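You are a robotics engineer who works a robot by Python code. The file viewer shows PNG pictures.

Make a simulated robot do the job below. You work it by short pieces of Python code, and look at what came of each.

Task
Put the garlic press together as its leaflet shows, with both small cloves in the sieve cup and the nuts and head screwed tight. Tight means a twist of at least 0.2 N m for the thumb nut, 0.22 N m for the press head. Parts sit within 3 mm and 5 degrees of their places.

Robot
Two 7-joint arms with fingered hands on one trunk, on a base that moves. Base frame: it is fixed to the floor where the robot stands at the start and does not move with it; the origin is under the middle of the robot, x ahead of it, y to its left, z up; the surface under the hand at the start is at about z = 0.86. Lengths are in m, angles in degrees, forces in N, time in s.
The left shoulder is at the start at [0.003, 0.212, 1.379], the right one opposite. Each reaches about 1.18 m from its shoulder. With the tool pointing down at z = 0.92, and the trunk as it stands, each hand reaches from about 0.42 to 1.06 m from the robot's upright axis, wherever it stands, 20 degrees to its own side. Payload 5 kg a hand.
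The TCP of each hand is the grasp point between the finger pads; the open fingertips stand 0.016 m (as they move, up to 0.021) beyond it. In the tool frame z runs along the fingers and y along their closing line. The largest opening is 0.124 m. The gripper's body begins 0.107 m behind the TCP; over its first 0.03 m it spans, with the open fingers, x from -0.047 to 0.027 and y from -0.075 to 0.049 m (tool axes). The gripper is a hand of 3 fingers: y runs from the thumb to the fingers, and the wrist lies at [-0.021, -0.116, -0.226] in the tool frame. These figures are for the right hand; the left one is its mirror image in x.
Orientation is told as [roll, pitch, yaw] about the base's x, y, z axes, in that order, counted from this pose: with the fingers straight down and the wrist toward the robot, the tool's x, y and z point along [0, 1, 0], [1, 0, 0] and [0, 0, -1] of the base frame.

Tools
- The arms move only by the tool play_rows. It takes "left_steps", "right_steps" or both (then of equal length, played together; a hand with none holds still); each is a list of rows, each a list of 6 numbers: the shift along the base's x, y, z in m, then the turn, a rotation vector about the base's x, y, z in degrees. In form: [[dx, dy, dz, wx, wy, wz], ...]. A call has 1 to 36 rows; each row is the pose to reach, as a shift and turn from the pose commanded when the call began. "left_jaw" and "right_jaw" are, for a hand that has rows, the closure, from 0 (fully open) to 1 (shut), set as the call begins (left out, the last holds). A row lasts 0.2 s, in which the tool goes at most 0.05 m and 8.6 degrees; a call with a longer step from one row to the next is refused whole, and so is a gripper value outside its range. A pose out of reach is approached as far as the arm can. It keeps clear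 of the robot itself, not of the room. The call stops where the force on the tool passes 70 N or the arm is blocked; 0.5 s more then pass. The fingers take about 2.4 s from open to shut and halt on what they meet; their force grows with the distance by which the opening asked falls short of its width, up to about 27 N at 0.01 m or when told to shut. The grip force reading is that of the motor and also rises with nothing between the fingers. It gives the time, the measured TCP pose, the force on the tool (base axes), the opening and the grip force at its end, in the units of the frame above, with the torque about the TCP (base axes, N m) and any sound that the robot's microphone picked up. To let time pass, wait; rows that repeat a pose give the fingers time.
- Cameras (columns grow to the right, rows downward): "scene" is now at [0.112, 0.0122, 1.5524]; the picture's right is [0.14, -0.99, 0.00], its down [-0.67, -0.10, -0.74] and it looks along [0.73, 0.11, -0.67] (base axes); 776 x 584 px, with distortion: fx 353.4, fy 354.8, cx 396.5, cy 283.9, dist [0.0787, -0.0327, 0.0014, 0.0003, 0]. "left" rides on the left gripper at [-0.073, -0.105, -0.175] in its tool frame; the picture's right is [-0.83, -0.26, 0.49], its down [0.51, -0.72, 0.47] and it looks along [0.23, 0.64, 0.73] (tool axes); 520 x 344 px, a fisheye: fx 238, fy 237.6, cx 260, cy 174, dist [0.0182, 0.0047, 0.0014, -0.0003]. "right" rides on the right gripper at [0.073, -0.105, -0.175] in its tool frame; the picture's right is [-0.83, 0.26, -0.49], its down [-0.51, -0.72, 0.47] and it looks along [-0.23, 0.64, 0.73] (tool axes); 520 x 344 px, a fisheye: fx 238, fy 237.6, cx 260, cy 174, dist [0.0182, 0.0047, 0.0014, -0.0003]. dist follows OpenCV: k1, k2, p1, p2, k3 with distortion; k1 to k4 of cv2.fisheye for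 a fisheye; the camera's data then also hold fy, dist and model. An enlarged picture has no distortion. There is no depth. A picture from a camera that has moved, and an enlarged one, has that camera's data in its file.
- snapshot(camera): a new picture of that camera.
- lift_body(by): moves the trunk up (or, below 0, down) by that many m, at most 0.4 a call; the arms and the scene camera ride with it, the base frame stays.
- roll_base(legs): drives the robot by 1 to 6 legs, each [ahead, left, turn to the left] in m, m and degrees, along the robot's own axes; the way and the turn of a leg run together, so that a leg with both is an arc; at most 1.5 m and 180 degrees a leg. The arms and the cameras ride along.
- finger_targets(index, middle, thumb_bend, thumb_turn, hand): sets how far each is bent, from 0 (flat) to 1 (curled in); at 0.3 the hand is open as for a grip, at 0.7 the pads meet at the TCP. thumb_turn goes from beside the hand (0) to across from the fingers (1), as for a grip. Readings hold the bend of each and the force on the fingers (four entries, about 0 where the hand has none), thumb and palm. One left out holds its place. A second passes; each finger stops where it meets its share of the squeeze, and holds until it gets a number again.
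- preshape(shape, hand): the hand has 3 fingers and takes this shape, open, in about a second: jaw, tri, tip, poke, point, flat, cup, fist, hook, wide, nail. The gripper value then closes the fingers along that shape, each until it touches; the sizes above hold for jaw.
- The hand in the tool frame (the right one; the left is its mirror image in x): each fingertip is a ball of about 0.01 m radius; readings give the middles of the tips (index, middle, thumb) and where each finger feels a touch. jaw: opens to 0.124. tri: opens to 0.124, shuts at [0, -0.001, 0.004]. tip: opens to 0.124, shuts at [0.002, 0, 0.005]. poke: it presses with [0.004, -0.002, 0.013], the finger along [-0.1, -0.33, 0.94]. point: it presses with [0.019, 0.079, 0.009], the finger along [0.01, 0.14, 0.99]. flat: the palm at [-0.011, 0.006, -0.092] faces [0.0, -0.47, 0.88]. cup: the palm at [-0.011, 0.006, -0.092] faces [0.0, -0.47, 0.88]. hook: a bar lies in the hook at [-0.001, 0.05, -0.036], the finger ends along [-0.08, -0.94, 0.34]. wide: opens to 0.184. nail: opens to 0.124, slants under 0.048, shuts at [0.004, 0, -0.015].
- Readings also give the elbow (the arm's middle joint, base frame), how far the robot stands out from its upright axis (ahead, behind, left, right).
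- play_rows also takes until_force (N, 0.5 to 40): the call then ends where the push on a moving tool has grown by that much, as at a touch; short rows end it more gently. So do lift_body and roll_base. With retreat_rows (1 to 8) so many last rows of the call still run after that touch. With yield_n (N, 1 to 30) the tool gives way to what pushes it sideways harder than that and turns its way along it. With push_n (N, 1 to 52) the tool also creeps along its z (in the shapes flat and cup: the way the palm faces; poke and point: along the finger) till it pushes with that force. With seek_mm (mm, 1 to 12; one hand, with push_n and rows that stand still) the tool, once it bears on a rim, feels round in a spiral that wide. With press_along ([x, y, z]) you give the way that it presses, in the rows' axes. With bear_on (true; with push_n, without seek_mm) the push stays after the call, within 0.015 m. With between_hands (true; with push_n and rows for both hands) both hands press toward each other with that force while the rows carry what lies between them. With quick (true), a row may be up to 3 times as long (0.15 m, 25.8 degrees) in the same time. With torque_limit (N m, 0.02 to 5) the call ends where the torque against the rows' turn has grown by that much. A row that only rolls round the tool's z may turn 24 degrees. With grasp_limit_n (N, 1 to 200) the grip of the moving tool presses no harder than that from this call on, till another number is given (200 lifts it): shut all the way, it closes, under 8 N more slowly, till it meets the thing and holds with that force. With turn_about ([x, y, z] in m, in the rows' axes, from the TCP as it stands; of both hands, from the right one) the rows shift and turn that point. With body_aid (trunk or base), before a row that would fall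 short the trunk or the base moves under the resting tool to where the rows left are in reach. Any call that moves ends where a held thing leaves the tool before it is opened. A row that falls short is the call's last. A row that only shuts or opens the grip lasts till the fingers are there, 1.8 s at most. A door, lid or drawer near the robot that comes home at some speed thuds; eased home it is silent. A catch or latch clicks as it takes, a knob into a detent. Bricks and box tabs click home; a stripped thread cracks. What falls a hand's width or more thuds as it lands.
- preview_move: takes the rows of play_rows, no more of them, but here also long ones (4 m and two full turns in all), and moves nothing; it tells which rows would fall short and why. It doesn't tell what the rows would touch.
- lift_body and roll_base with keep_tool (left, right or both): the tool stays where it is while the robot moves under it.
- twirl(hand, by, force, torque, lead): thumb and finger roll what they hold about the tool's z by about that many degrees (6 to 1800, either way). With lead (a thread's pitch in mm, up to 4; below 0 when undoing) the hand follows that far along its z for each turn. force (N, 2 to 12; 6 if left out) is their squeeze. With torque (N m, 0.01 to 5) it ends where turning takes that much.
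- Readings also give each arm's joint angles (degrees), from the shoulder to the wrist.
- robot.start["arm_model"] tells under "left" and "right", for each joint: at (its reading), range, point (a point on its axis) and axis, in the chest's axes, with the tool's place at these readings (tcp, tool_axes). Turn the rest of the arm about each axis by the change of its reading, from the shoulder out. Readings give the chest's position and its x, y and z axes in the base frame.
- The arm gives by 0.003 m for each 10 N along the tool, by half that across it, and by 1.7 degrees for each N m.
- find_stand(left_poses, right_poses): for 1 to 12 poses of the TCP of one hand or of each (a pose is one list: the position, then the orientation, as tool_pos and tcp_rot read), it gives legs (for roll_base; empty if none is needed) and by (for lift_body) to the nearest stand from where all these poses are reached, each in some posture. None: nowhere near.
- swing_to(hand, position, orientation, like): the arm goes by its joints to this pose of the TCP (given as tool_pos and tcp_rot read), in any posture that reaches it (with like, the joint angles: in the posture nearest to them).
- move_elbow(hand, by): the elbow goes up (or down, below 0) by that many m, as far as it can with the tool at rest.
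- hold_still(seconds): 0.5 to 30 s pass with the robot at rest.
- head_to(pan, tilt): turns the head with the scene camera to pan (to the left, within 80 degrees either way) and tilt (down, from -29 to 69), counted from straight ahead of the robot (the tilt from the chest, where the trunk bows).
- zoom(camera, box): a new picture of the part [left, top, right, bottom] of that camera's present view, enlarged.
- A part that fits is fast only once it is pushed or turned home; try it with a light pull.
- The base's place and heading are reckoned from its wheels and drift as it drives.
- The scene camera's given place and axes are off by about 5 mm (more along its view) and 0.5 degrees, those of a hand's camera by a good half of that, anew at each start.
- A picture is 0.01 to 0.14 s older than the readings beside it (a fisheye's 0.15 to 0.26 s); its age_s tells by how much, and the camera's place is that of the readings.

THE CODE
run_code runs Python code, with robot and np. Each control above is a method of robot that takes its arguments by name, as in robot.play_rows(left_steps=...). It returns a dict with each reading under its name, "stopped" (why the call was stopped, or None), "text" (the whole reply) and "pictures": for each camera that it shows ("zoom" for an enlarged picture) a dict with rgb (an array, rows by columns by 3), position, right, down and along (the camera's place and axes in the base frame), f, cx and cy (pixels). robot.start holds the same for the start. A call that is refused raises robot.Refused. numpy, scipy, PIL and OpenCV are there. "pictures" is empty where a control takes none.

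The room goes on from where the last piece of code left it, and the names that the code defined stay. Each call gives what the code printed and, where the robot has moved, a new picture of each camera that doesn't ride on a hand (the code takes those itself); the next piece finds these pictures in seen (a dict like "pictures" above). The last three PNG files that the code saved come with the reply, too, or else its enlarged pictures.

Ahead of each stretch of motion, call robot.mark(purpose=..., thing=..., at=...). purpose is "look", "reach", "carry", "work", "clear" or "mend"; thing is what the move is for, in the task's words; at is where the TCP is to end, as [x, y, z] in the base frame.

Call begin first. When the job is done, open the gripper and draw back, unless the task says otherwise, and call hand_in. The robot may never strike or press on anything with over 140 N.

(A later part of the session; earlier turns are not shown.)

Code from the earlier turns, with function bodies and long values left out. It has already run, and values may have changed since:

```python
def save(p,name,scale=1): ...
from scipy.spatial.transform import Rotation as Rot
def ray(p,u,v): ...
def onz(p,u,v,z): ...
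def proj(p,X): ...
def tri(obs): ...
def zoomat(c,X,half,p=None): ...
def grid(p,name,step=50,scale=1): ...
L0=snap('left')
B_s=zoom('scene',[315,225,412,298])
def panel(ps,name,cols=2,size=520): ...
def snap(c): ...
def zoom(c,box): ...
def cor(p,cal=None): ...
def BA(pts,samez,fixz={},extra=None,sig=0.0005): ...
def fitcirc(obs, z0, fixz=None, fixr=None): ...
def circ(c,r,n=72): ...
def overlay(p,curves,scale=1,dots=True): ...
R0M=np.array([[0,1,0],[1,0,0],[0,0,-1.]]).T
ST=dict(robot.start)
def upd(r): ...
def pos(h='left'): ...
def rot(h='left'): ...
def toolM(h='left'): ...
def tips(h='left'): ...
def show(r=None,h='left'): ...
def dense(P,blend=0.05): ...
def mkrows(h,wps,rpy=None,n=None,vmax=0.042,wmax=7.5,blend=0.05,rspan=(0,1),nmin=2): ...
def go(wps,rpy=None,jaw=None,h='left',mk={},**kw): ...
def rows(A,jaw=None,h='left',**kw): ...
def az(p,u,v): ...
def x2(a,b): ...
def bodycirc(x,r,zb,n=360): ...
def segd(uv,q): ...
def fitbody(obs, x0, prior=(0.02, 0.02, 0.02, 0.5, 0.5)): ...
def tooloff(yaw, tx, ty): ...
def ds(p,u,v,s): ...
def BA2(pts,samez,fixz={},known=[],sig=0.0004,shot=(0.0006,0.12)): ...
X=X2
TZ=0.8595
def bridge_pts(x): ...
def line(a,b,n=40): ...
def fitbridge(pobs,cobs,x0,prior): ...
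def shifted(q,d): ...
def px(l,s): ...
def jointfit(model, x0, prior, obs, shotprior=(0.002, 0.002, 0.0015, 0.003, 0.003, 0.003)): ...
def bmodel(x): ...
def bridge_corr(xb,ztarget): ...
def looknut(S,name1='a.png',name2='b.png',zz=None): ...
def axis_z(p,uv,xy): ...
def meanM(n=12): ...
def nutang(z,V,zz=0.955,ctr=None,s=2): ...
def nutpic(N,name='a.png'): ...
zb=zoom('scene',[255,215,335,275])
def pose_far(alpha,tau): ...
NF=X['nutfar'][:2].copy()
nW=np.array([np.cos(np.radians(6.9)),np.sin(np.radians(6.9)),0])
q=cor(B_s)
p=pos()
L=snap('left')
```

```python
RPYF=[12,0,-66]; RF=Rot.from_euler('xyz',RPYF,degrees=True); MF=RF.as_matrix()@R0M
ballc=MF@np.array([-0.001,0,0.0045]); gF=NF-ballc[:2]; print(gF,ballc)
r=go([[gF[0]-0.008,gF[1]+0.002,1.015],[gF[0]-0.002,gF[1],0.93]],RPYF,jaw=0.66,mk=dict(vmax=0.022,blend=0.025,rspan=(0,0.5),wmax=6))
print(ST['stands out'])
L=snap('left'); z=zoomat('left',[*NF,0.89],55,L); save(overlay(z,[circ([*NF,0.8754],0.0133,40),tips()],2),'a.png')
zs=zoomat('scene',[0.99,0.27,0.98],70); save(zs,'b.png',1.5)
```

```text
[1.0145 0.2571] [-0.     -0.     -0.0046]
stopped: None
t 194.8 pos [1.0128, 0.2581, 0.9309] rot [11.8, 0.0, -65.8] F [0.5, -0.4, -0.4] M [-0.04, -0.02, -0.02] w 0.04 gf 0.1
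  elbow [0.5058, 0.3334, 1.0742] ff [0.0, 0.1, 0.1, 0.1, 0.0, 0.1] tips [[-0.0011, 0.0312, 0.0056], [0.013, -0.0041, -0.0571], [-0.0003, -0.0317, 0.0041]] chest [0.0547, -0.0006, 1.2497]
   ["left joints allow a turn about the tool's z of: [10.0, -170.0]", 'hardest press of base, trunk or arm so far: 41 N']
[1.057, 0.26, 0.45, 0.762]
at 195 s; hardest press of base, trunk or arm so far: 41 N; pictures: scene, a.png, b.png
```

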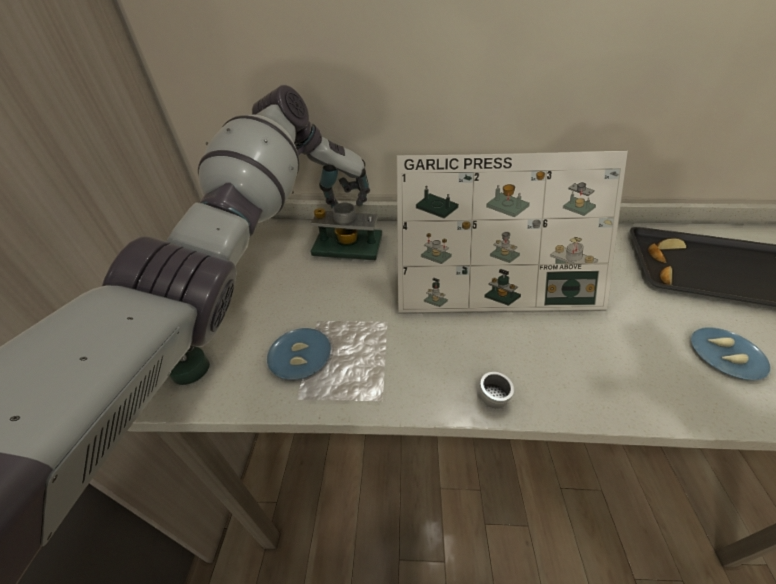

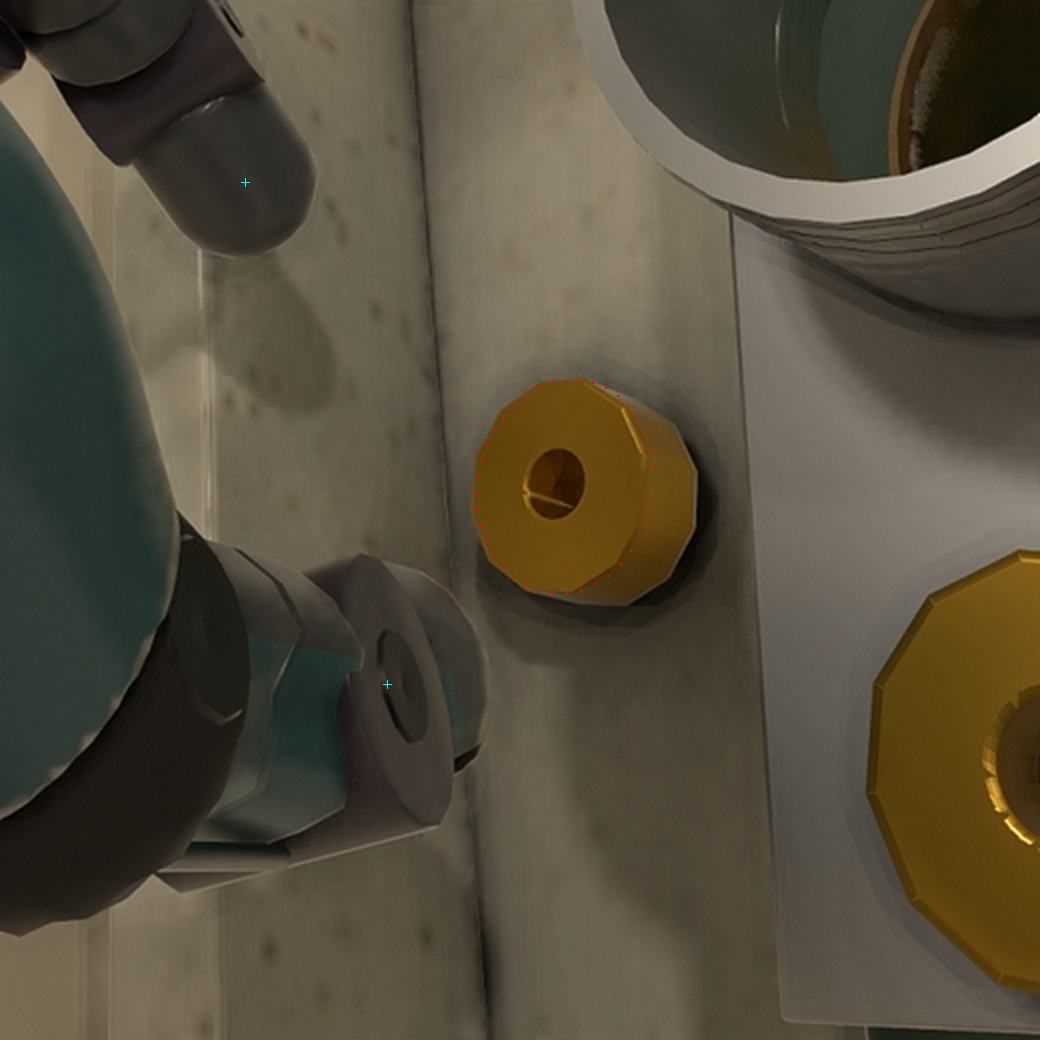

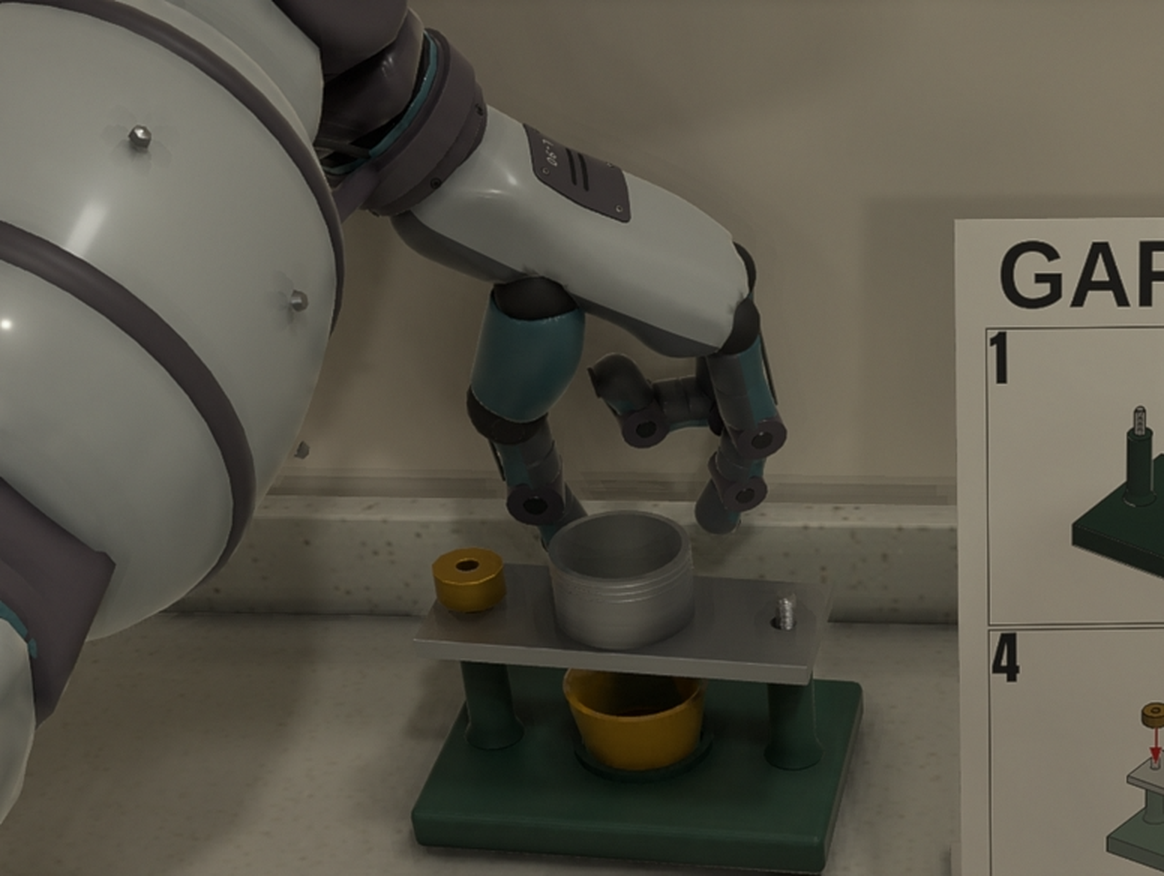

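```python
a=nutang(z,[(540,383),(585,380),(624,405),(644,456),(637,514),(608,564),(565,594),(520,586),(486,555),(473,502),(477,451),(503,406)],zz=0.8754,ctr=(555,484)); print(a,a[0].mean())
gF=a[2]-ballc[:2]; print(gF)
r=go([[gF[0],gF[1],0.915],[gF[0],gF[1],0.8785]],RPYF,mk=dict(vmax=0.008,blend=0.008),until_force=2); print(r.get('left_touch'),ST['stands out'])
L=snap('left'); z=zoomat('left',[*NF,0.88],45,L); save(overlay(z,[circ([*a[2],0.8754],0.0133,40),tips()],2),'a.png')
```

```text
(array([ 9.8,  9.8, 10.1,  9.3,  8.4,  6.6,  5.9,  6.2,  6.8,  4.9,  6.1,
        6.8]), array([0.0134, 0.0136, 0.0137, 0.0134, 0.0129, 0.0129, 0.0136, 0.0133,
       0.0133, 0.0129, 0.0135, 0.0136]), array([1.0156, 0.2569])) 7.558333333333333
[1.0157 0.2569]
stopped: None
t 197.5 pos [1.0163, 0.256, 0.8801] rot [12.3, 0.3, -66.4] F [0.3, 0.5, 1.1] M [-0.05, -0.06, 0.0] w 0.04 gf 0.2
  elbow [0.5039, 0.3232, 1.0694] ff [0.0, 2.1, 0.1, 0.1, 0.0, 0.0] tips [[-0.0011, 0.0312, 0.0056], [0.0137, -0.0055, -0.0571], [-0.0003, -0.0317, 0.0041]] chest [0.0543, -0.0007, 1.2498]
   ["left joints allow a turn about the tool's z of: [10.0, -160.0]", 'hardest press of base, trunk or arm so far: 41 N']
[None, [0.0154, 0.0421, -0.0326], None] [1.059, 0.26, 0.447, 0.762]
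at 198 s; hardest press of base, trunk or arm so far: 41 N; pictures: scene, a.png
```

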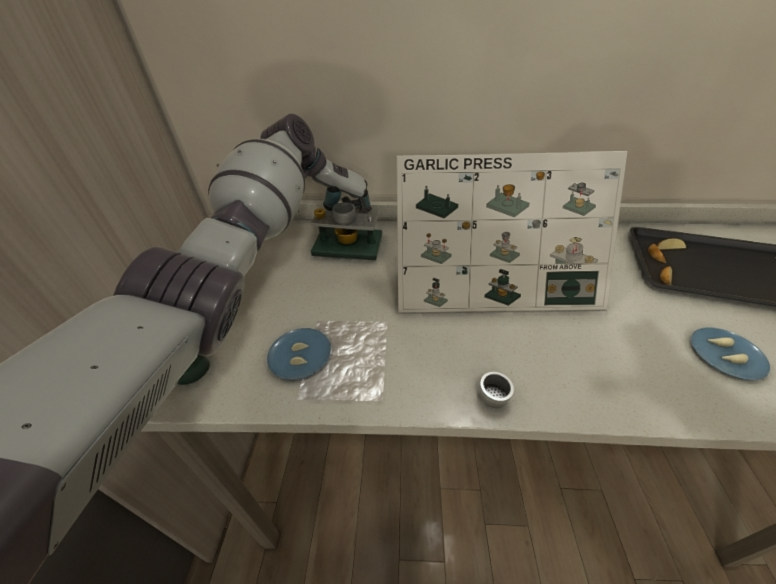

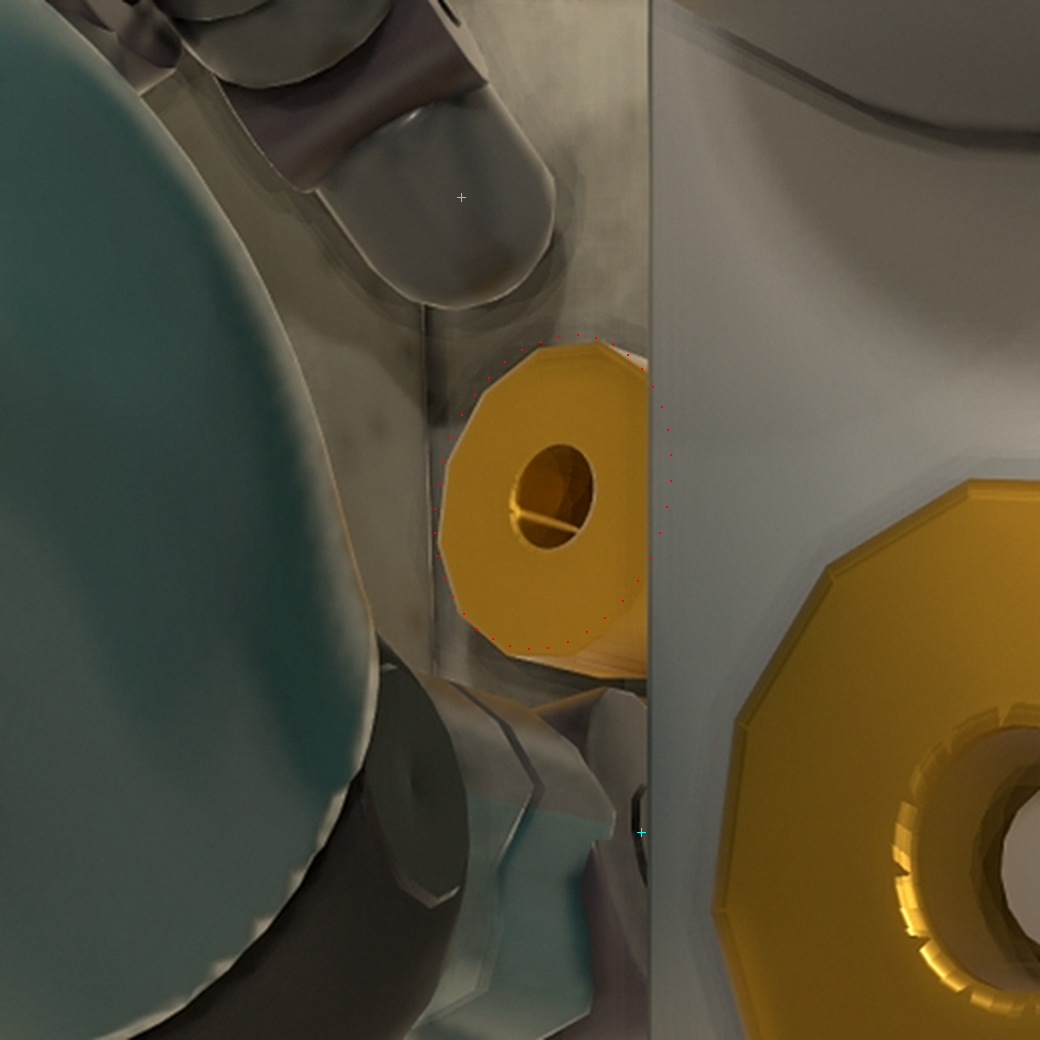

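```python
cn=onz(cor(z),*px((554,496),2),0.8754); print(cn,toolM().T@(cn-pos()))
RPYF=[14,0,-72]; w=(Rot.from_euler('xyz',RPYF,degrees=True)*rot().inv()).as_rotvec(degrees=True)
bc=toolM()@np.array([-0.001,0,0.0045]); d=cn[:2]-(pos()+bc)[:2]; print(d)
r=rows([[d[0]*f,d[1]*f,-0.0026*g,*(w*f)] for f,g in ((0.35,0),(0.7,0.2),(1,0.6),(1,1))],turn_about=bc.tolist(),until_force=2); print(r.get('left_touch'))
L=snap('left'); z=zoomat('left',[*NF,0.88],45,L); save(overlay(z,[circ(cn,0.0133,40),tips()],2),'a.png')
```

```text
[1.015  0.2575 0.8754] [-0.0015 -0.0019  0.0045]
[-0.0012  0.0015]
stopped: None
t 198.8 pos [1.0154, 0.2577, 0.8761] rot [13.6, -0.3, -71.7] F [-0.2, 0.2, 1.4] M [-0.02, 0.03, 0.0] w 0.0441 gf 0.1
  elbow [0.5038, 0.3234, 1.0738] ff [0.0, 0.1, 0.1, 0.1, 0.8, 0.1] tips [[-0.0014, 0.0311, 0.0045], [0.0124, -0.0049, -0.057], [-0.0003, -0.0317, 0.0041]] chest [0.0545, -0.0006, 1.2498]
   ["left joints allow a turn about the tool's z of: [10.0, -170.0]", 'hardest press of base, trunk or arm so far: 41 N']
[None, None, [-0.005, -0.0364, 0.0156]]
at 199 s; hardest press of base, trunk or arm so far: 41 N; pictures: scene, a.png
```

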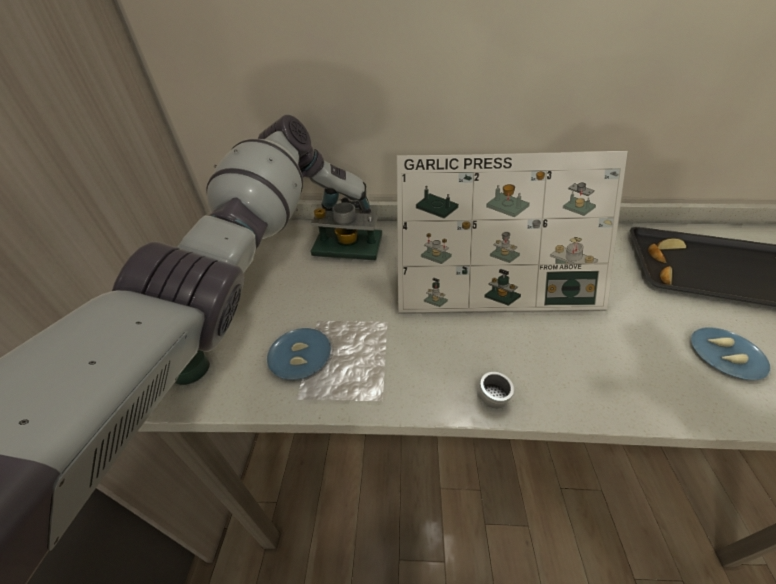

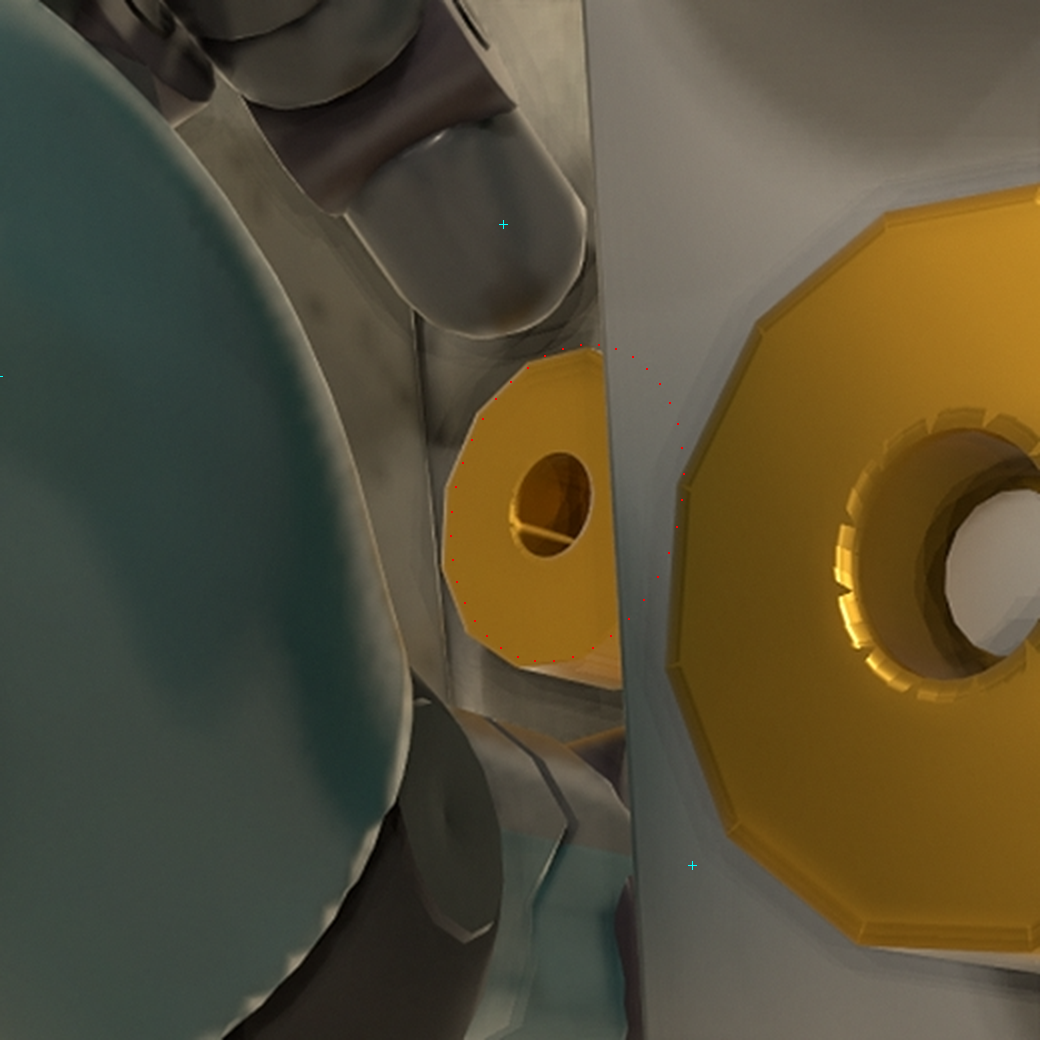

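```python
r=rows([[0,0,0.001]]*8,jaw=1.0,grasp_limit_n=8); print(r.get('left_touch'))
L=snap('left'); z=zoomat('left',[*NF,0.88],45,L); save(overlay(z,[circ(cn,0.0133,40),tips()],2),'a.png')
```

```text
stopped: None
t 200.8 pos [1.0153, 0.2576, 0.8763] rot [13.6, -0.3, -71.7] F [-0.4, 0.6, 0.0] M [-0.03, -0.01, 0.01] w 0.0237 gf 7.5
  elbow [0.5038, 0.3234, 1.0738] ff [7.7, 0.1, 0.0, 0.0, 7.1, 0.0] tips [[-0.0014, 0.0217, 0.0053], [0.0122, -0.0054, -0.0649], [0.0001, -0.0186, 0.0025]] chest [0.0547, -0.0006, 1.2497]
   ["left joints allow a turn about the tool's z of: [10.0, -170.0]", 'hardest press of base, trunk or arm so far: 41 N']
[[-0.0029, 0.0161, 0.0058], None, [-0.0002, -0.0114, 0.003]]
at 201 s; hardest press of base, trunk or arm so far: 41 N; pictures: scene, a.png
```

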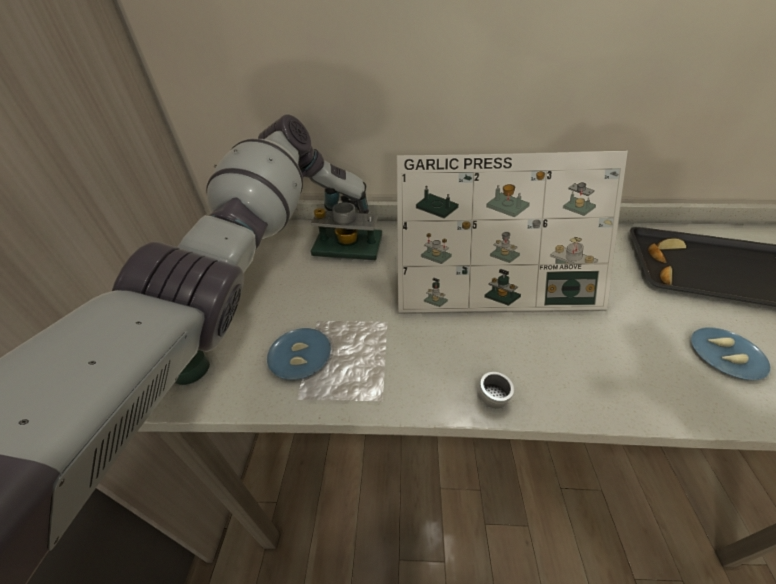

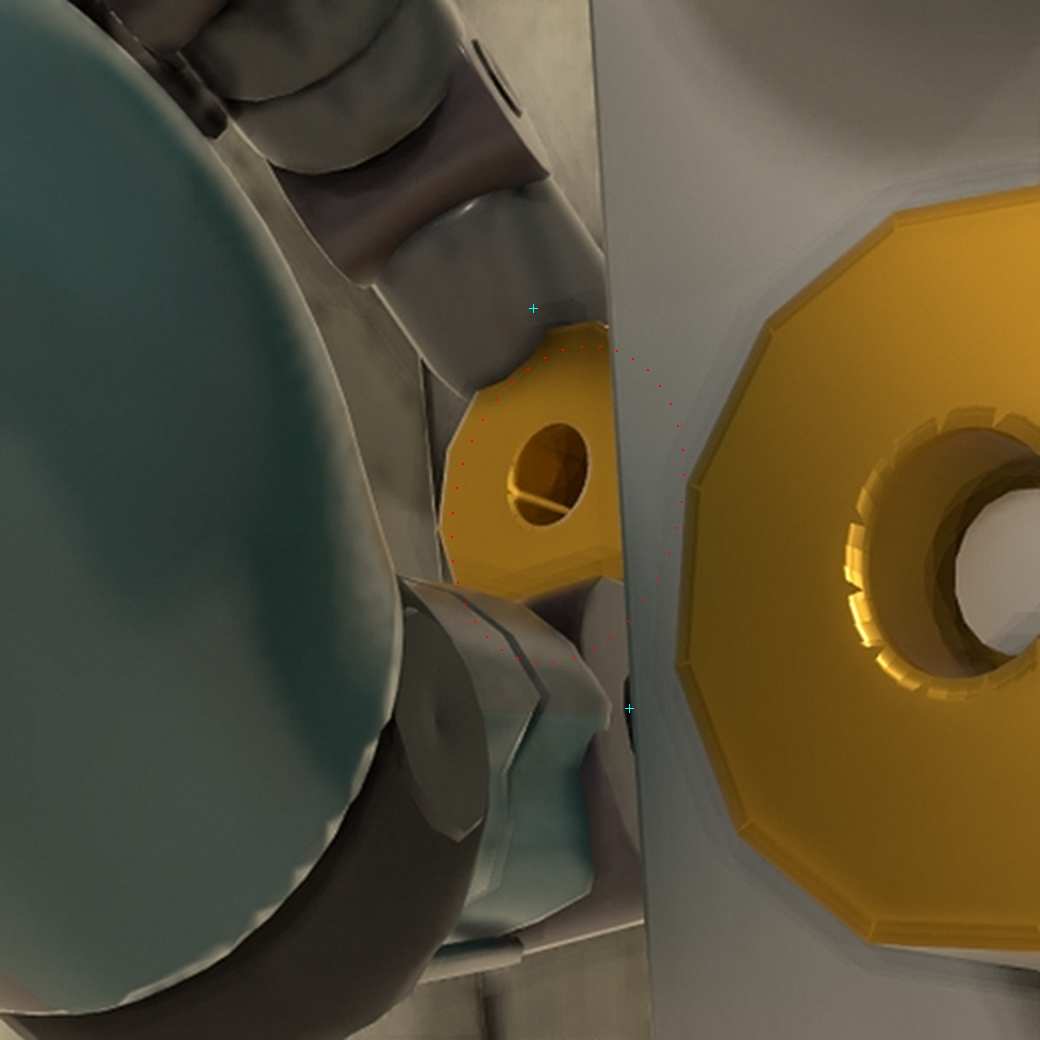

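```python
cn=onz(cor(z),*px((549,474),2),0.8754); off_n=rot().inv().apply(cn-pos()); print(cn,off_n)
SR=np.array([0.928,0.179])
robot.mark(purpose='carry',thing='thumb nut',at=[SR[0],SR[1],0.962])
p=pos()
r=go([[p[0]-0.002,p[1],0.93],[p[0]-0.006,p[1],1.012],[0.935,0.20,1.015]],[13.6,-0.3,-30],mk=dict(vmax=0.025,blend=0.03,rspan=(0.58,1),wmax=7.5))
if r['stopped'] is None:
    r=upd(robot.lift_body(by=0.13,keep_tool='both')); show(r); show(None,'right')
L=snap('left'); cn=pos()+rot().apply(off_n); z=zoomat('left',[0.93,0.19,0.98],70,L); save(overlay(z,[circ(cn,0.0133,40),circ([*SR,0.9505],0.003,20),tips()],2),'a.png')
```

```text
[1.0166 0.2548 0.8754] [ 0.0031  0.0001 -0.001 ]
stopped: None
t 204.9 pos [0.9365, 0.2013, 1.0153] rot [13.7, -0.3, -30.3] F [0.2, -0.7, -0.1] M [0.02, 0.01, 0.0] w 0.0234 gf 7.3
  elbow [0.4657, 0.3465, 0.9995] ff [6.5, 0.0, 0.1, 0.0, 6.7, 0.0] tips [[-0.0014, 0.0217, 0.0053], [0.0115, -0.0019, -0.0717], [0.0001, -0.0186, 0.0025]] chest [0.0548, -0.0006, 1.2498]
   ["left joints allow a turn about the tool's z of: [90.0, -160.0]", 'hardest press of base, trunk or arm so far: 41 N']
stopped: None
t 207.6 pos [0.9343, 0.2018, 1.0121] rot [13.7, -0.1, -30.4] F [-1.1, -0.9, -1.0] M [0.0, -0.04, -0.01] w 0.0203 gf 7.6
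  elbow [0.397, 0.3191, 1.1258] ff [6.3, 0.0, 0.0, 0.0, 6.6, 0.0] tips [[-0.0014, 0.0217, 0.0053], [0.0115, -0.0019, -0.0717], [-0.0003, -0.0196, 0.0046]] chest [-0.0165, 0.0004, 1.3816]
   ['hardest press of base, trunk or arm so far: 41 N']
t 207.6 pos [0.5197, -0.3998, 1.1003] rot [0.1, -0.8, 0.0] F [-0.9, 0.2, 0.5] M [-0.03, -0.03, -0.01] w 0.1237 gf 0.0
  elbow [0.0516, -0.69, 1.3582] ff [0.0, 0.0, 0.0, 0.0, 0.0, 0.0] tips [[0.009, 0.071, 0.0039], [-0.0162, 0.0723, 0.0057], [0.0002, -0.0717, 0.0022]] chest [-0.0165, 0.0004, 1.3816]
at 208 s; hardest press of base, trunk or arm so far: 41 N; pictures: scene, a.png
```

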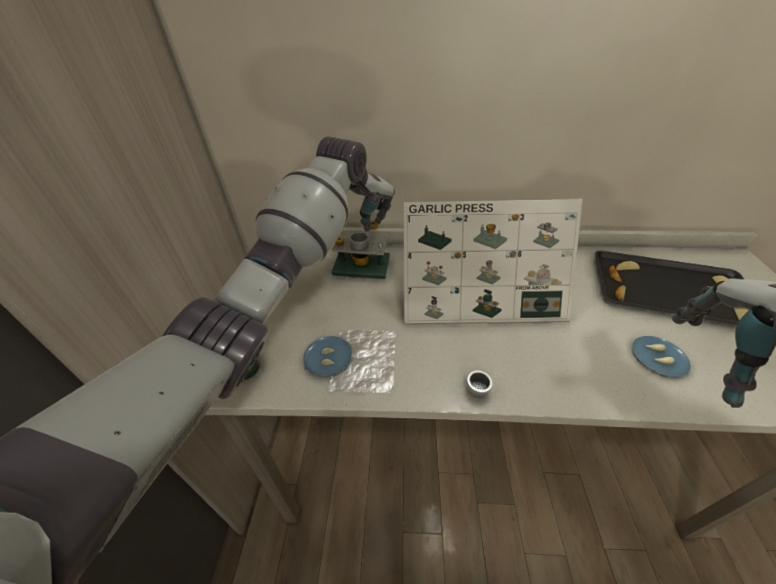

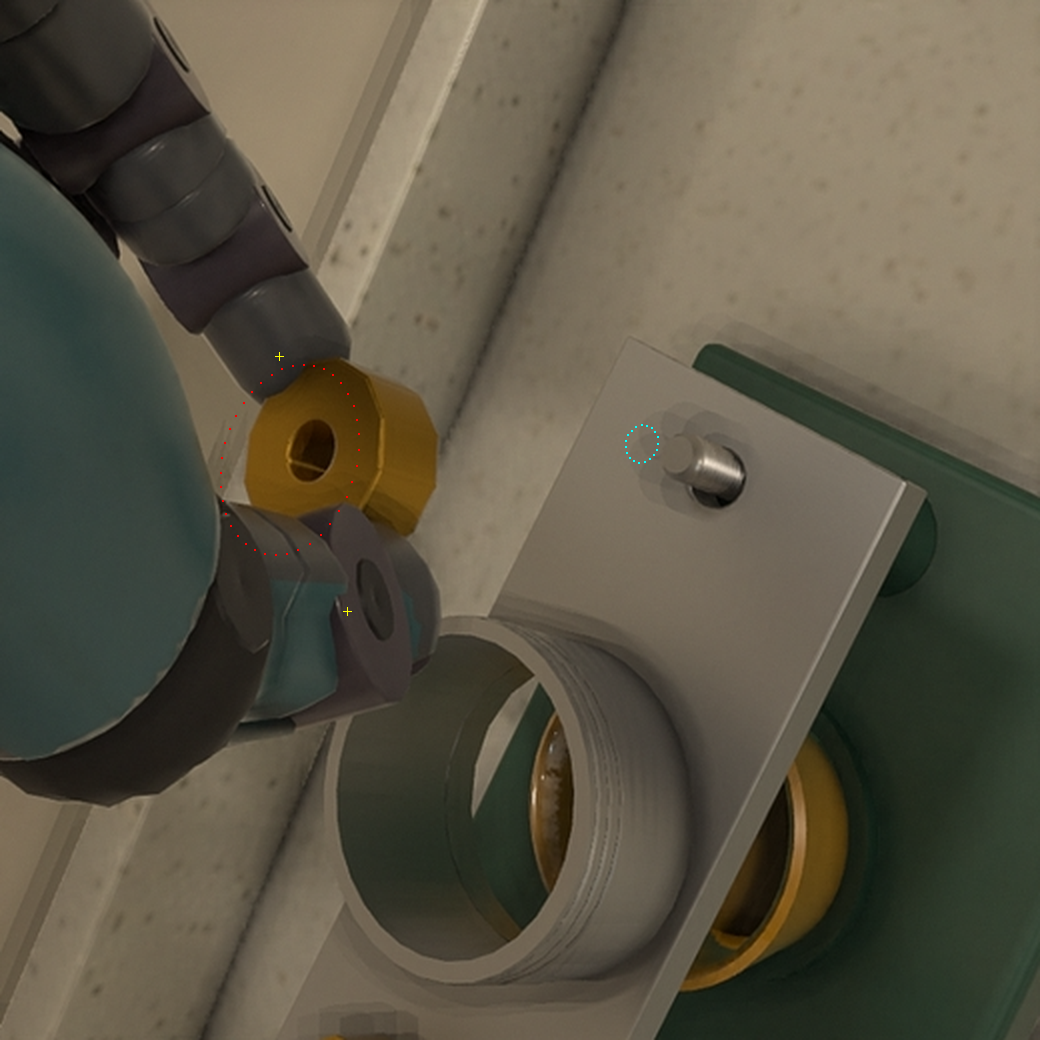

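```python
zA=z
zn=zoomat('left',cn-[0,0,0.005],25,L); g_=dict(zn); g_['rgb']=np.clip(255*(zn['rgb']/255.)**0.7,0,255); save(g_,'a.png',2)
zs=zoomat('scene',[0.925,0.225,0.95],33); g_=dict(zs); g_['rgb']=np.clip(255*(zs['rgb']/255.)**0.75,0,255); save(g_,'b.png',1.5)
print('stud hand',onz(cor(zA),*px((679,454),2),0.9505))
```

```text
stud hand [0.9211 0.1773 0.9505]
at 208 s; hardest press of base, trunk or arm so far: 41 N; pictures: a.png, b.png
```

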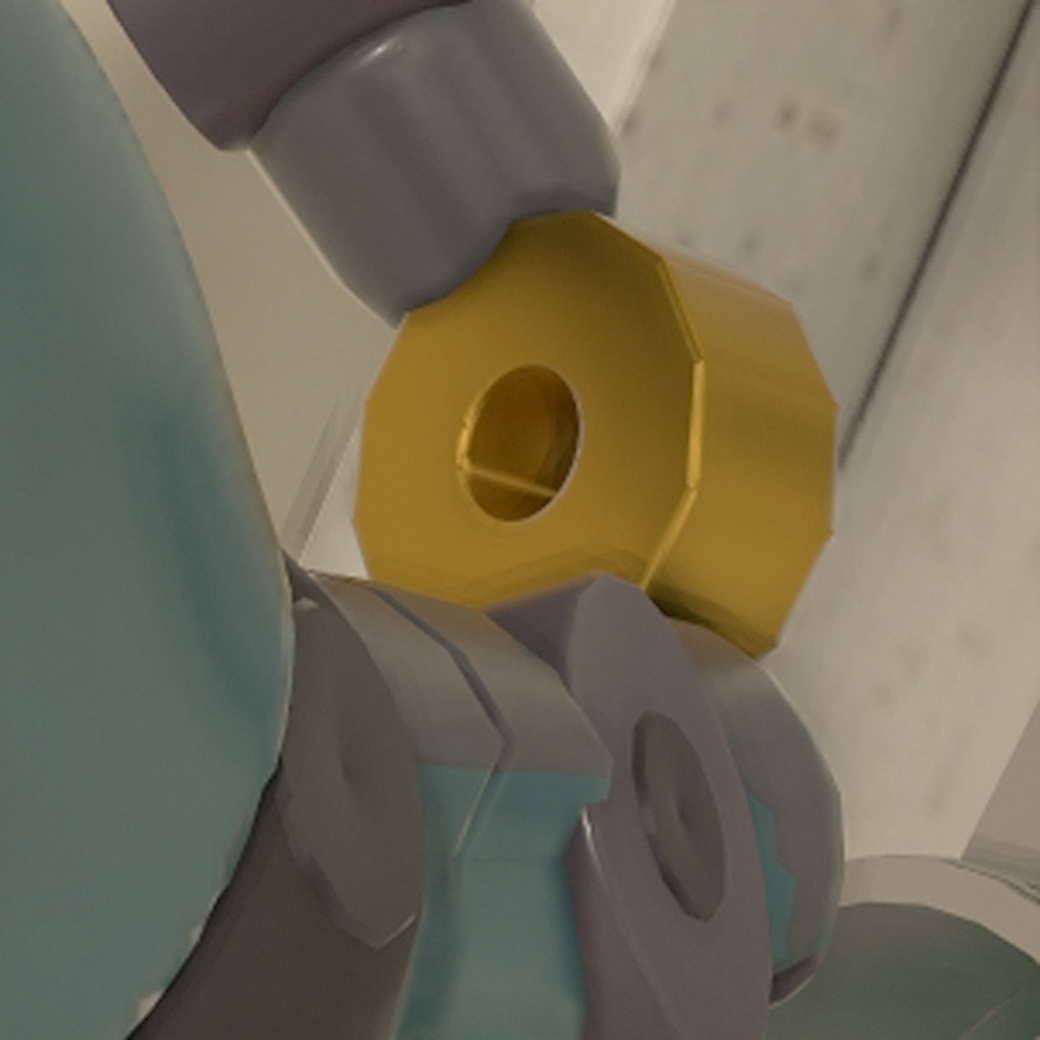

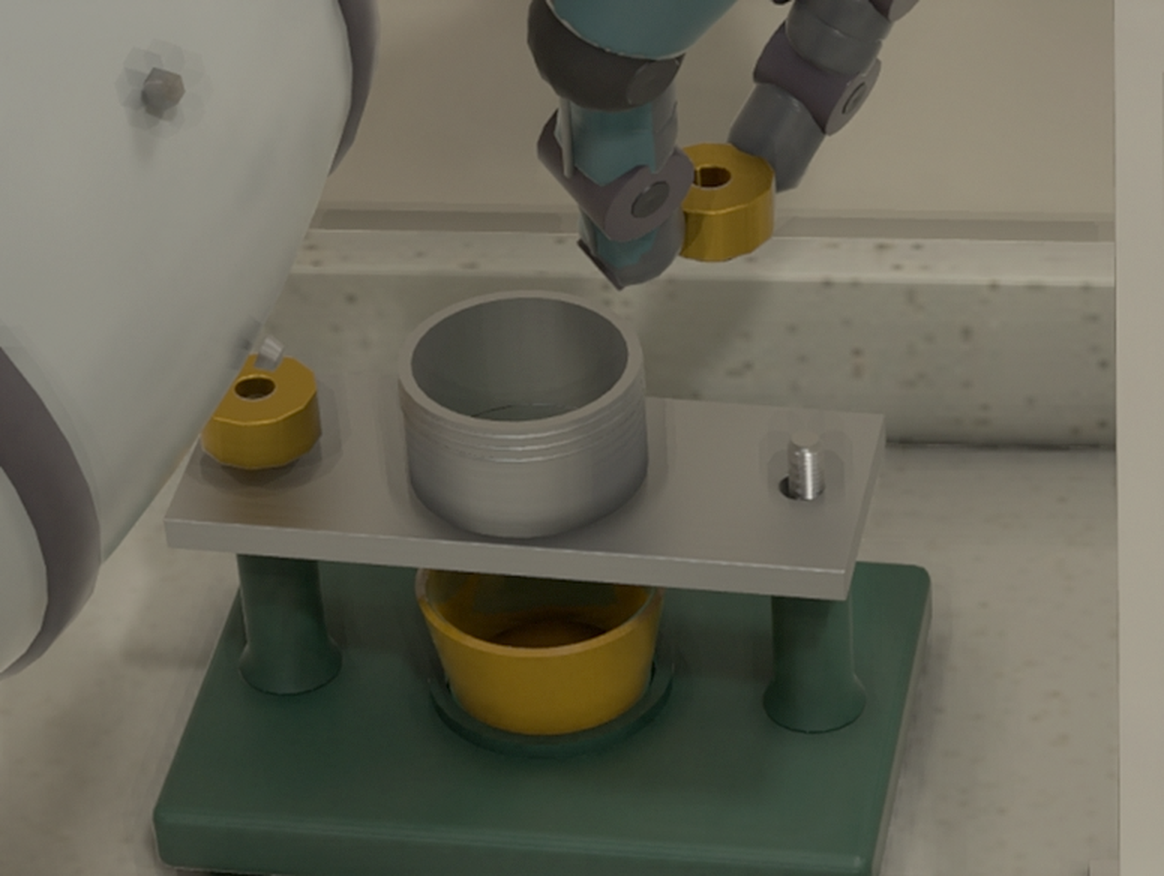

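```python
print('scene: studR',onz(cor(zs),*px((804,440),1.5),0.9505),'nutL',onz(cor(zs),*px((254,387),1.5),0.955),'plate FR',onz(cor(zs),*px((845,573),1.5),0.9388),'BR',onz(cor(zs),*px((884,415),1.5),0.9388),'FL',onz(cor(zs),*px((167,519),1.5),0.9388))
print('hand: FR',onz(cor(zA),*px((905,481),2),0.9388),'BR',onz(cor(zA),*px((629,336),2),0.9388))
M_=np.stack([zA['right'],zA['down'],zA['along']],1); print('cam in tool',toolM().T@(zA['position']-pos()), 'axes',toolM().T@M_)
SRs=onz(cor(zs),*px((804,440),1.5),0.9505); FRs=onz(cor(zs),*px((845,573),1.5),0.9388); BRs=onz(cor(zs),*px((884,415),1.5),0.9388)
bS=fitcirc([(zs,px([(399,372),(432,318),(522,290),(612,312),(644,358),(612,408),(522,431),(432,415)],1.5))],0.968,fixz=0.968,fixr=0.0262); print(bS)
def nmodel(x):
    Rm=Rot.from_rotvec([x[3],x[4],0]).as_matrix()@Rot.from_euler('z',x[5]).as_matrix(); f=lambda P: np.array(x[:3])+np.array(P,float)@Rm.T
    M={'c':f([0,0,0]),'top':f(circ([0,0,0],0.0134,13)),'bot':f(circ([0,0,-0.012],0.0134,13)),'foot':f([0,0,-0.016])}
    for k in range(12):
        v=0.0134*np.array([np.cos(k*np.pi/6),np.sin(k*np.pi/6),0]); M['t%d'%k]=f(v); M['b%d'%k]=f(v-[0,0,0.012])
    return M
def nearest(p,uv,s,M,pre):
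    ks=[k for k in M if k[0]==pre and k[1].isdigit()]; c=proj(cor(p),M['c'])[0]; return min(ks,key=lambda k: np.linalg.norm(proj(cor(p),M[k])[0]-px(uv,s)))
c0=onz(cor(zn),*px((521,443),2),cn[2]); P=onz(cor(zn),*px((702,360),2),cn[2])-c0; x0=np.r_[c0,0,0,np.arctan2(P[1],P[0])]; M=nmodel(x0)
T_=[(588,211),(663,259),(702,360),(695,487),(353,520),(366,402)]; B_=[(792,303),(837,406),(832,532),(776,645)]
obs=[(zn,'c',(521,443),2,1)]+[(zn,nearest(zn,v,2,M,'t'),v,2,0.7) for v in T_]+[(zn,nearest(zn,v,2,M,'b'),v,2,0.7) for v in B_]
obs+=[(zs,'c',(711,176),1.5,1),(zs,'bot',[(682,253),(715,261),(750,253),(772,235)],1.5,0.5),(zs,'top',[(690,147),(722,143),(773,172)],1.5,0.5)]
obs+=[(zA,SRs,(679,454),2,1),(zA,FRs,(905,481),2,1),(zA,BRs,(629,336),2,1),(zA,circ(bS[0],0.0262,180),[(326,790),(345,895),(400,965),(470,983),(535,940),(580,860),(588,770),(555,675),(480,618)],2,0.5)]
xn,dsh,e,sd=jointfit(nmodel,x0,[.01,.01,.005,.2,.2,.3],obs,shotprior=(0.005,0.005,0.005,0.005,0.005,0.005))
print(xn[:3],np.degrees(xn[3:]),'shot',dsh[:3],np.degrees(dsh[3:]),e,sd)
```

```text
scene: studR [0.927  0.1781 0.9505] nutL [0.9229 0.2984 0.955 ] plate FR [0.897  0.1642 0.9388] BR [0.9547 0.1655 0.9388] FL [0.8948 0.3118 0.9388]
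hand: FR [0.8927 0.1642 0.9388] BR [0.9484 0.1653 0.9388]
cam in tool [-0.0757 -0.1032 -0.1732] axes [[-0.8313  0.5064  0.2292]
 [-0.2626 -0.7212  0.6411]
 [ 0.49    0.4726  0.7324]]
(array([0.9229, 0.238 , 0.968 , 0.0262]), 0.00038801291748086285)
[0.9414 0.1989 1.0066] [   0.5927   -2.3115 -132.4525] shot [-0.0003 -0.0006 -0.0036] [ 0.1326 -1.3448  0.1483] 1.4984656374484895 [0.0011 0.0004 0.001  0.0114 0.0171 0.0083]
at 208 s; hardest press of base, trunk or arm so far: 41 N; pictures: none, as the robot has not moved
```

```python
CT=np.array([-0.073,-0.105,-0.175]); M0=np.stack([L0['right'],L0['down'],L0['along']],1)
TM0=Rot.from_euler('xyz',robot.start['left_tcp_rot'],degrees=True).as_matrix()@R0M; CA=TM0.T@M0
def tcp_from(p):
    Mc=np.stack([p['right'],p['down'],p['along']],1); TM=Mc@np.linalg.inv(CA); U,_,Vt=np.linalg.svd(TM); TM=U@Vt
    return np.array(p['position'])-TM@CT, Rot.from_matrix(TM@R0M.T).as_euler('xyz',degrees=True)
L=snap('left'); print(tcp_from(L),tcp_from(zA),tcp_from(zn),pos())
zA=zoomat('left',[0.93,0.19,0.98],70,L); save(overlay(zA,[nmodel(xn)['top'],circ(SRs,0.003,20),[FRs,BRs],circ(bS[0],0.0262,60)],2),'a.png')
```

```text
(array([0.9345, 0.1985, 1.0094]), array([ 13.5246,  -0.0928, -30.4388])) (array([0.9345, 0.1985, 1.0094]), array([ 13.5246,  -0.0928, -30.4388])) (array([0.9345, 0.1985, 1.0094]), array([ 13.5246,  -0.0928, -30.4388])) [0.9343 0.2018 1.0121]
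at 208 s; hardest press of base, trunk or arm so far: 41 N; pictures: a.png
```

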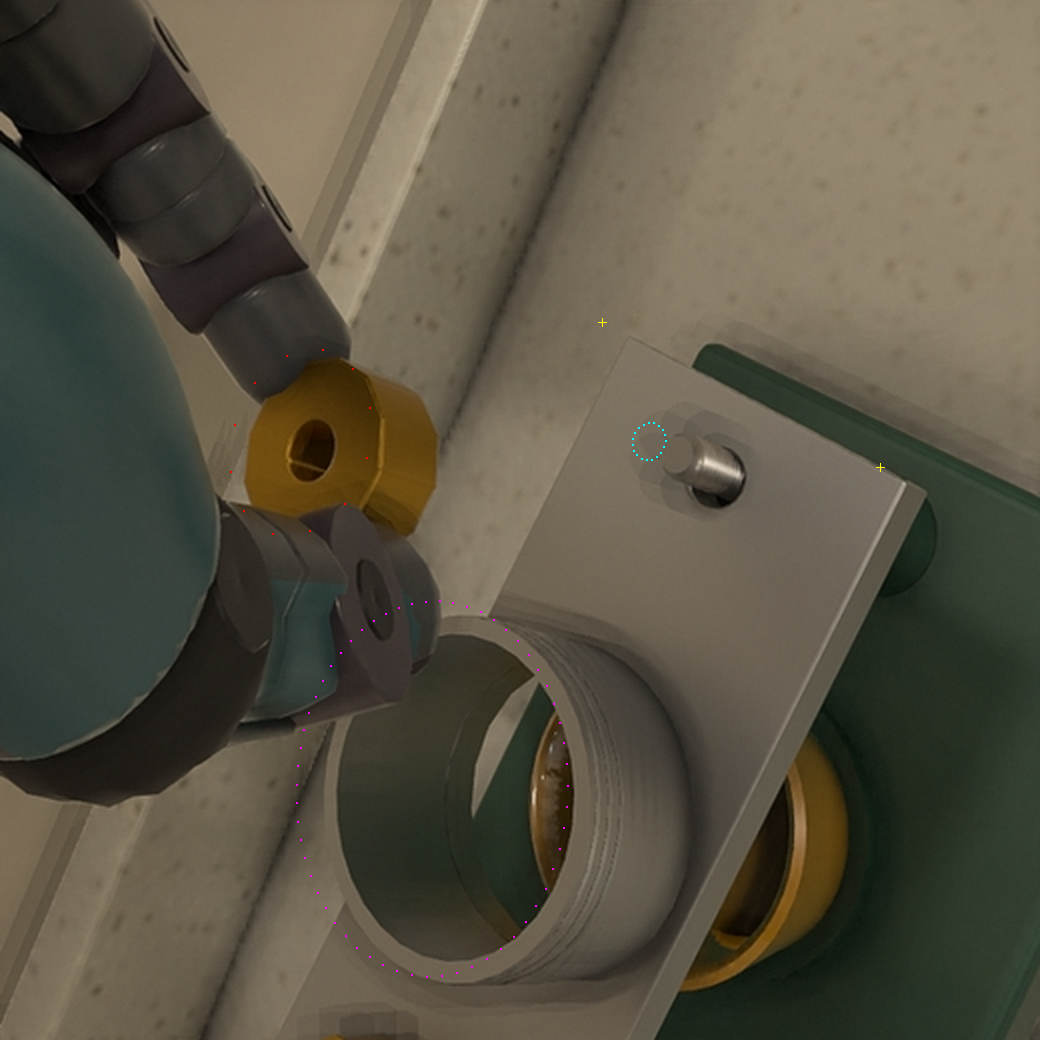

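```python
tp_,te_=tcp_from(zn); Rt_=Rot.from_euler('xyz',te_,degrees=True); cpred=tp_+Rt_.apply(off_n)
xn,dsh,e,sd=jointfit(nmodel,np.r_[cpred,0,0,xn[5]],[.005,.005,.001,.2,.2,.3],obs[:11],shotprior=(1e-5,)*6); print(xn[:3],cpred,np.degrees(xn[3:]),e,sd)
off_n=Rt_.inv().apply(xn[:3]-tp_); print(off_n)
SR=SRs[:2].copy()
RPY=[13.6-np.degrees(xn[3])*0,-0.3,-30]
T=np.r_[SR,0.981]-Rot.from_euler('xyz',RPY,degrees=True).apply(off_n); print(T)
ST['left_tool_pos']=(pos()*0.5+tp_*0.5).tolist()
r=go([[T[0],T[1],1.005],T],RPY,mk=dict(vmax=0.014,blend=0.012))
L=snap('left'); print(tcp_from(L)); cn=pos()+rot().apply(off_n)
zA=zoomat('left',[*SR,0.962],50,L); save(overlay(zA,[circ(cn,0.0134,40),circ(SRs,0.003,20),[FRs,BRs],circ(bS[0],0.0262,60)],2),'a.png')
zs=zoomat('scene',[*SR,0.96],20); g_=dict(zs); g_['rgb']=np.clip(255*(zs['rgb']/255.)**0.75,0,255); save(overlay(g_,[circ(cn,0.0134,40),circ(SRs,0.003,20)],1.5),'b.png')
```

```text
[0.9365 0.1983 1.0082] [0.9374 0.1972 1.0085] [   0.2406   -0.6923 -132.7678] 0.6859259163480939 [0.0006 0.0002 0.0007 0.01   0.011  0.0065]
[ 0.0018  0.0006 -0.0014]
[0.925  0.1782 0.9822]
stopped: None
t 208.9 pos [0.9272, 0.1783, 0.9873] rot [13.7, -0.3, -29.9] F [-0.3, 1.1, -1.0] M [0.0, -0.02, -0.01] w 0.0203 gf 7.6
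  elbow [0.3914, 0.3123, 1.1097] ff [6.4, 0.0, 0.1, 0.0, 6.5, 0.0] tips [[-0.0014, 0.0217, 0.0053], [0.0115, -0.0019, -0.0717], [-0.0003, -0.0196, 0.0046]] chest [-0.0163, 0.0004, 1.3818]
   ["left joints allow a turn about the tool's z of: [50.0, -120.0]", 'hardest press of base, trunk or arm so far: 41 N']
(array([0.9265, 0.1764, 0.9848]), array([ 13.5798,  -0.3399, -29.9131]))
at 209 s; hardest press of base, trunk or arm so far: 41 N; pictures: scene, a.png, b.png
```

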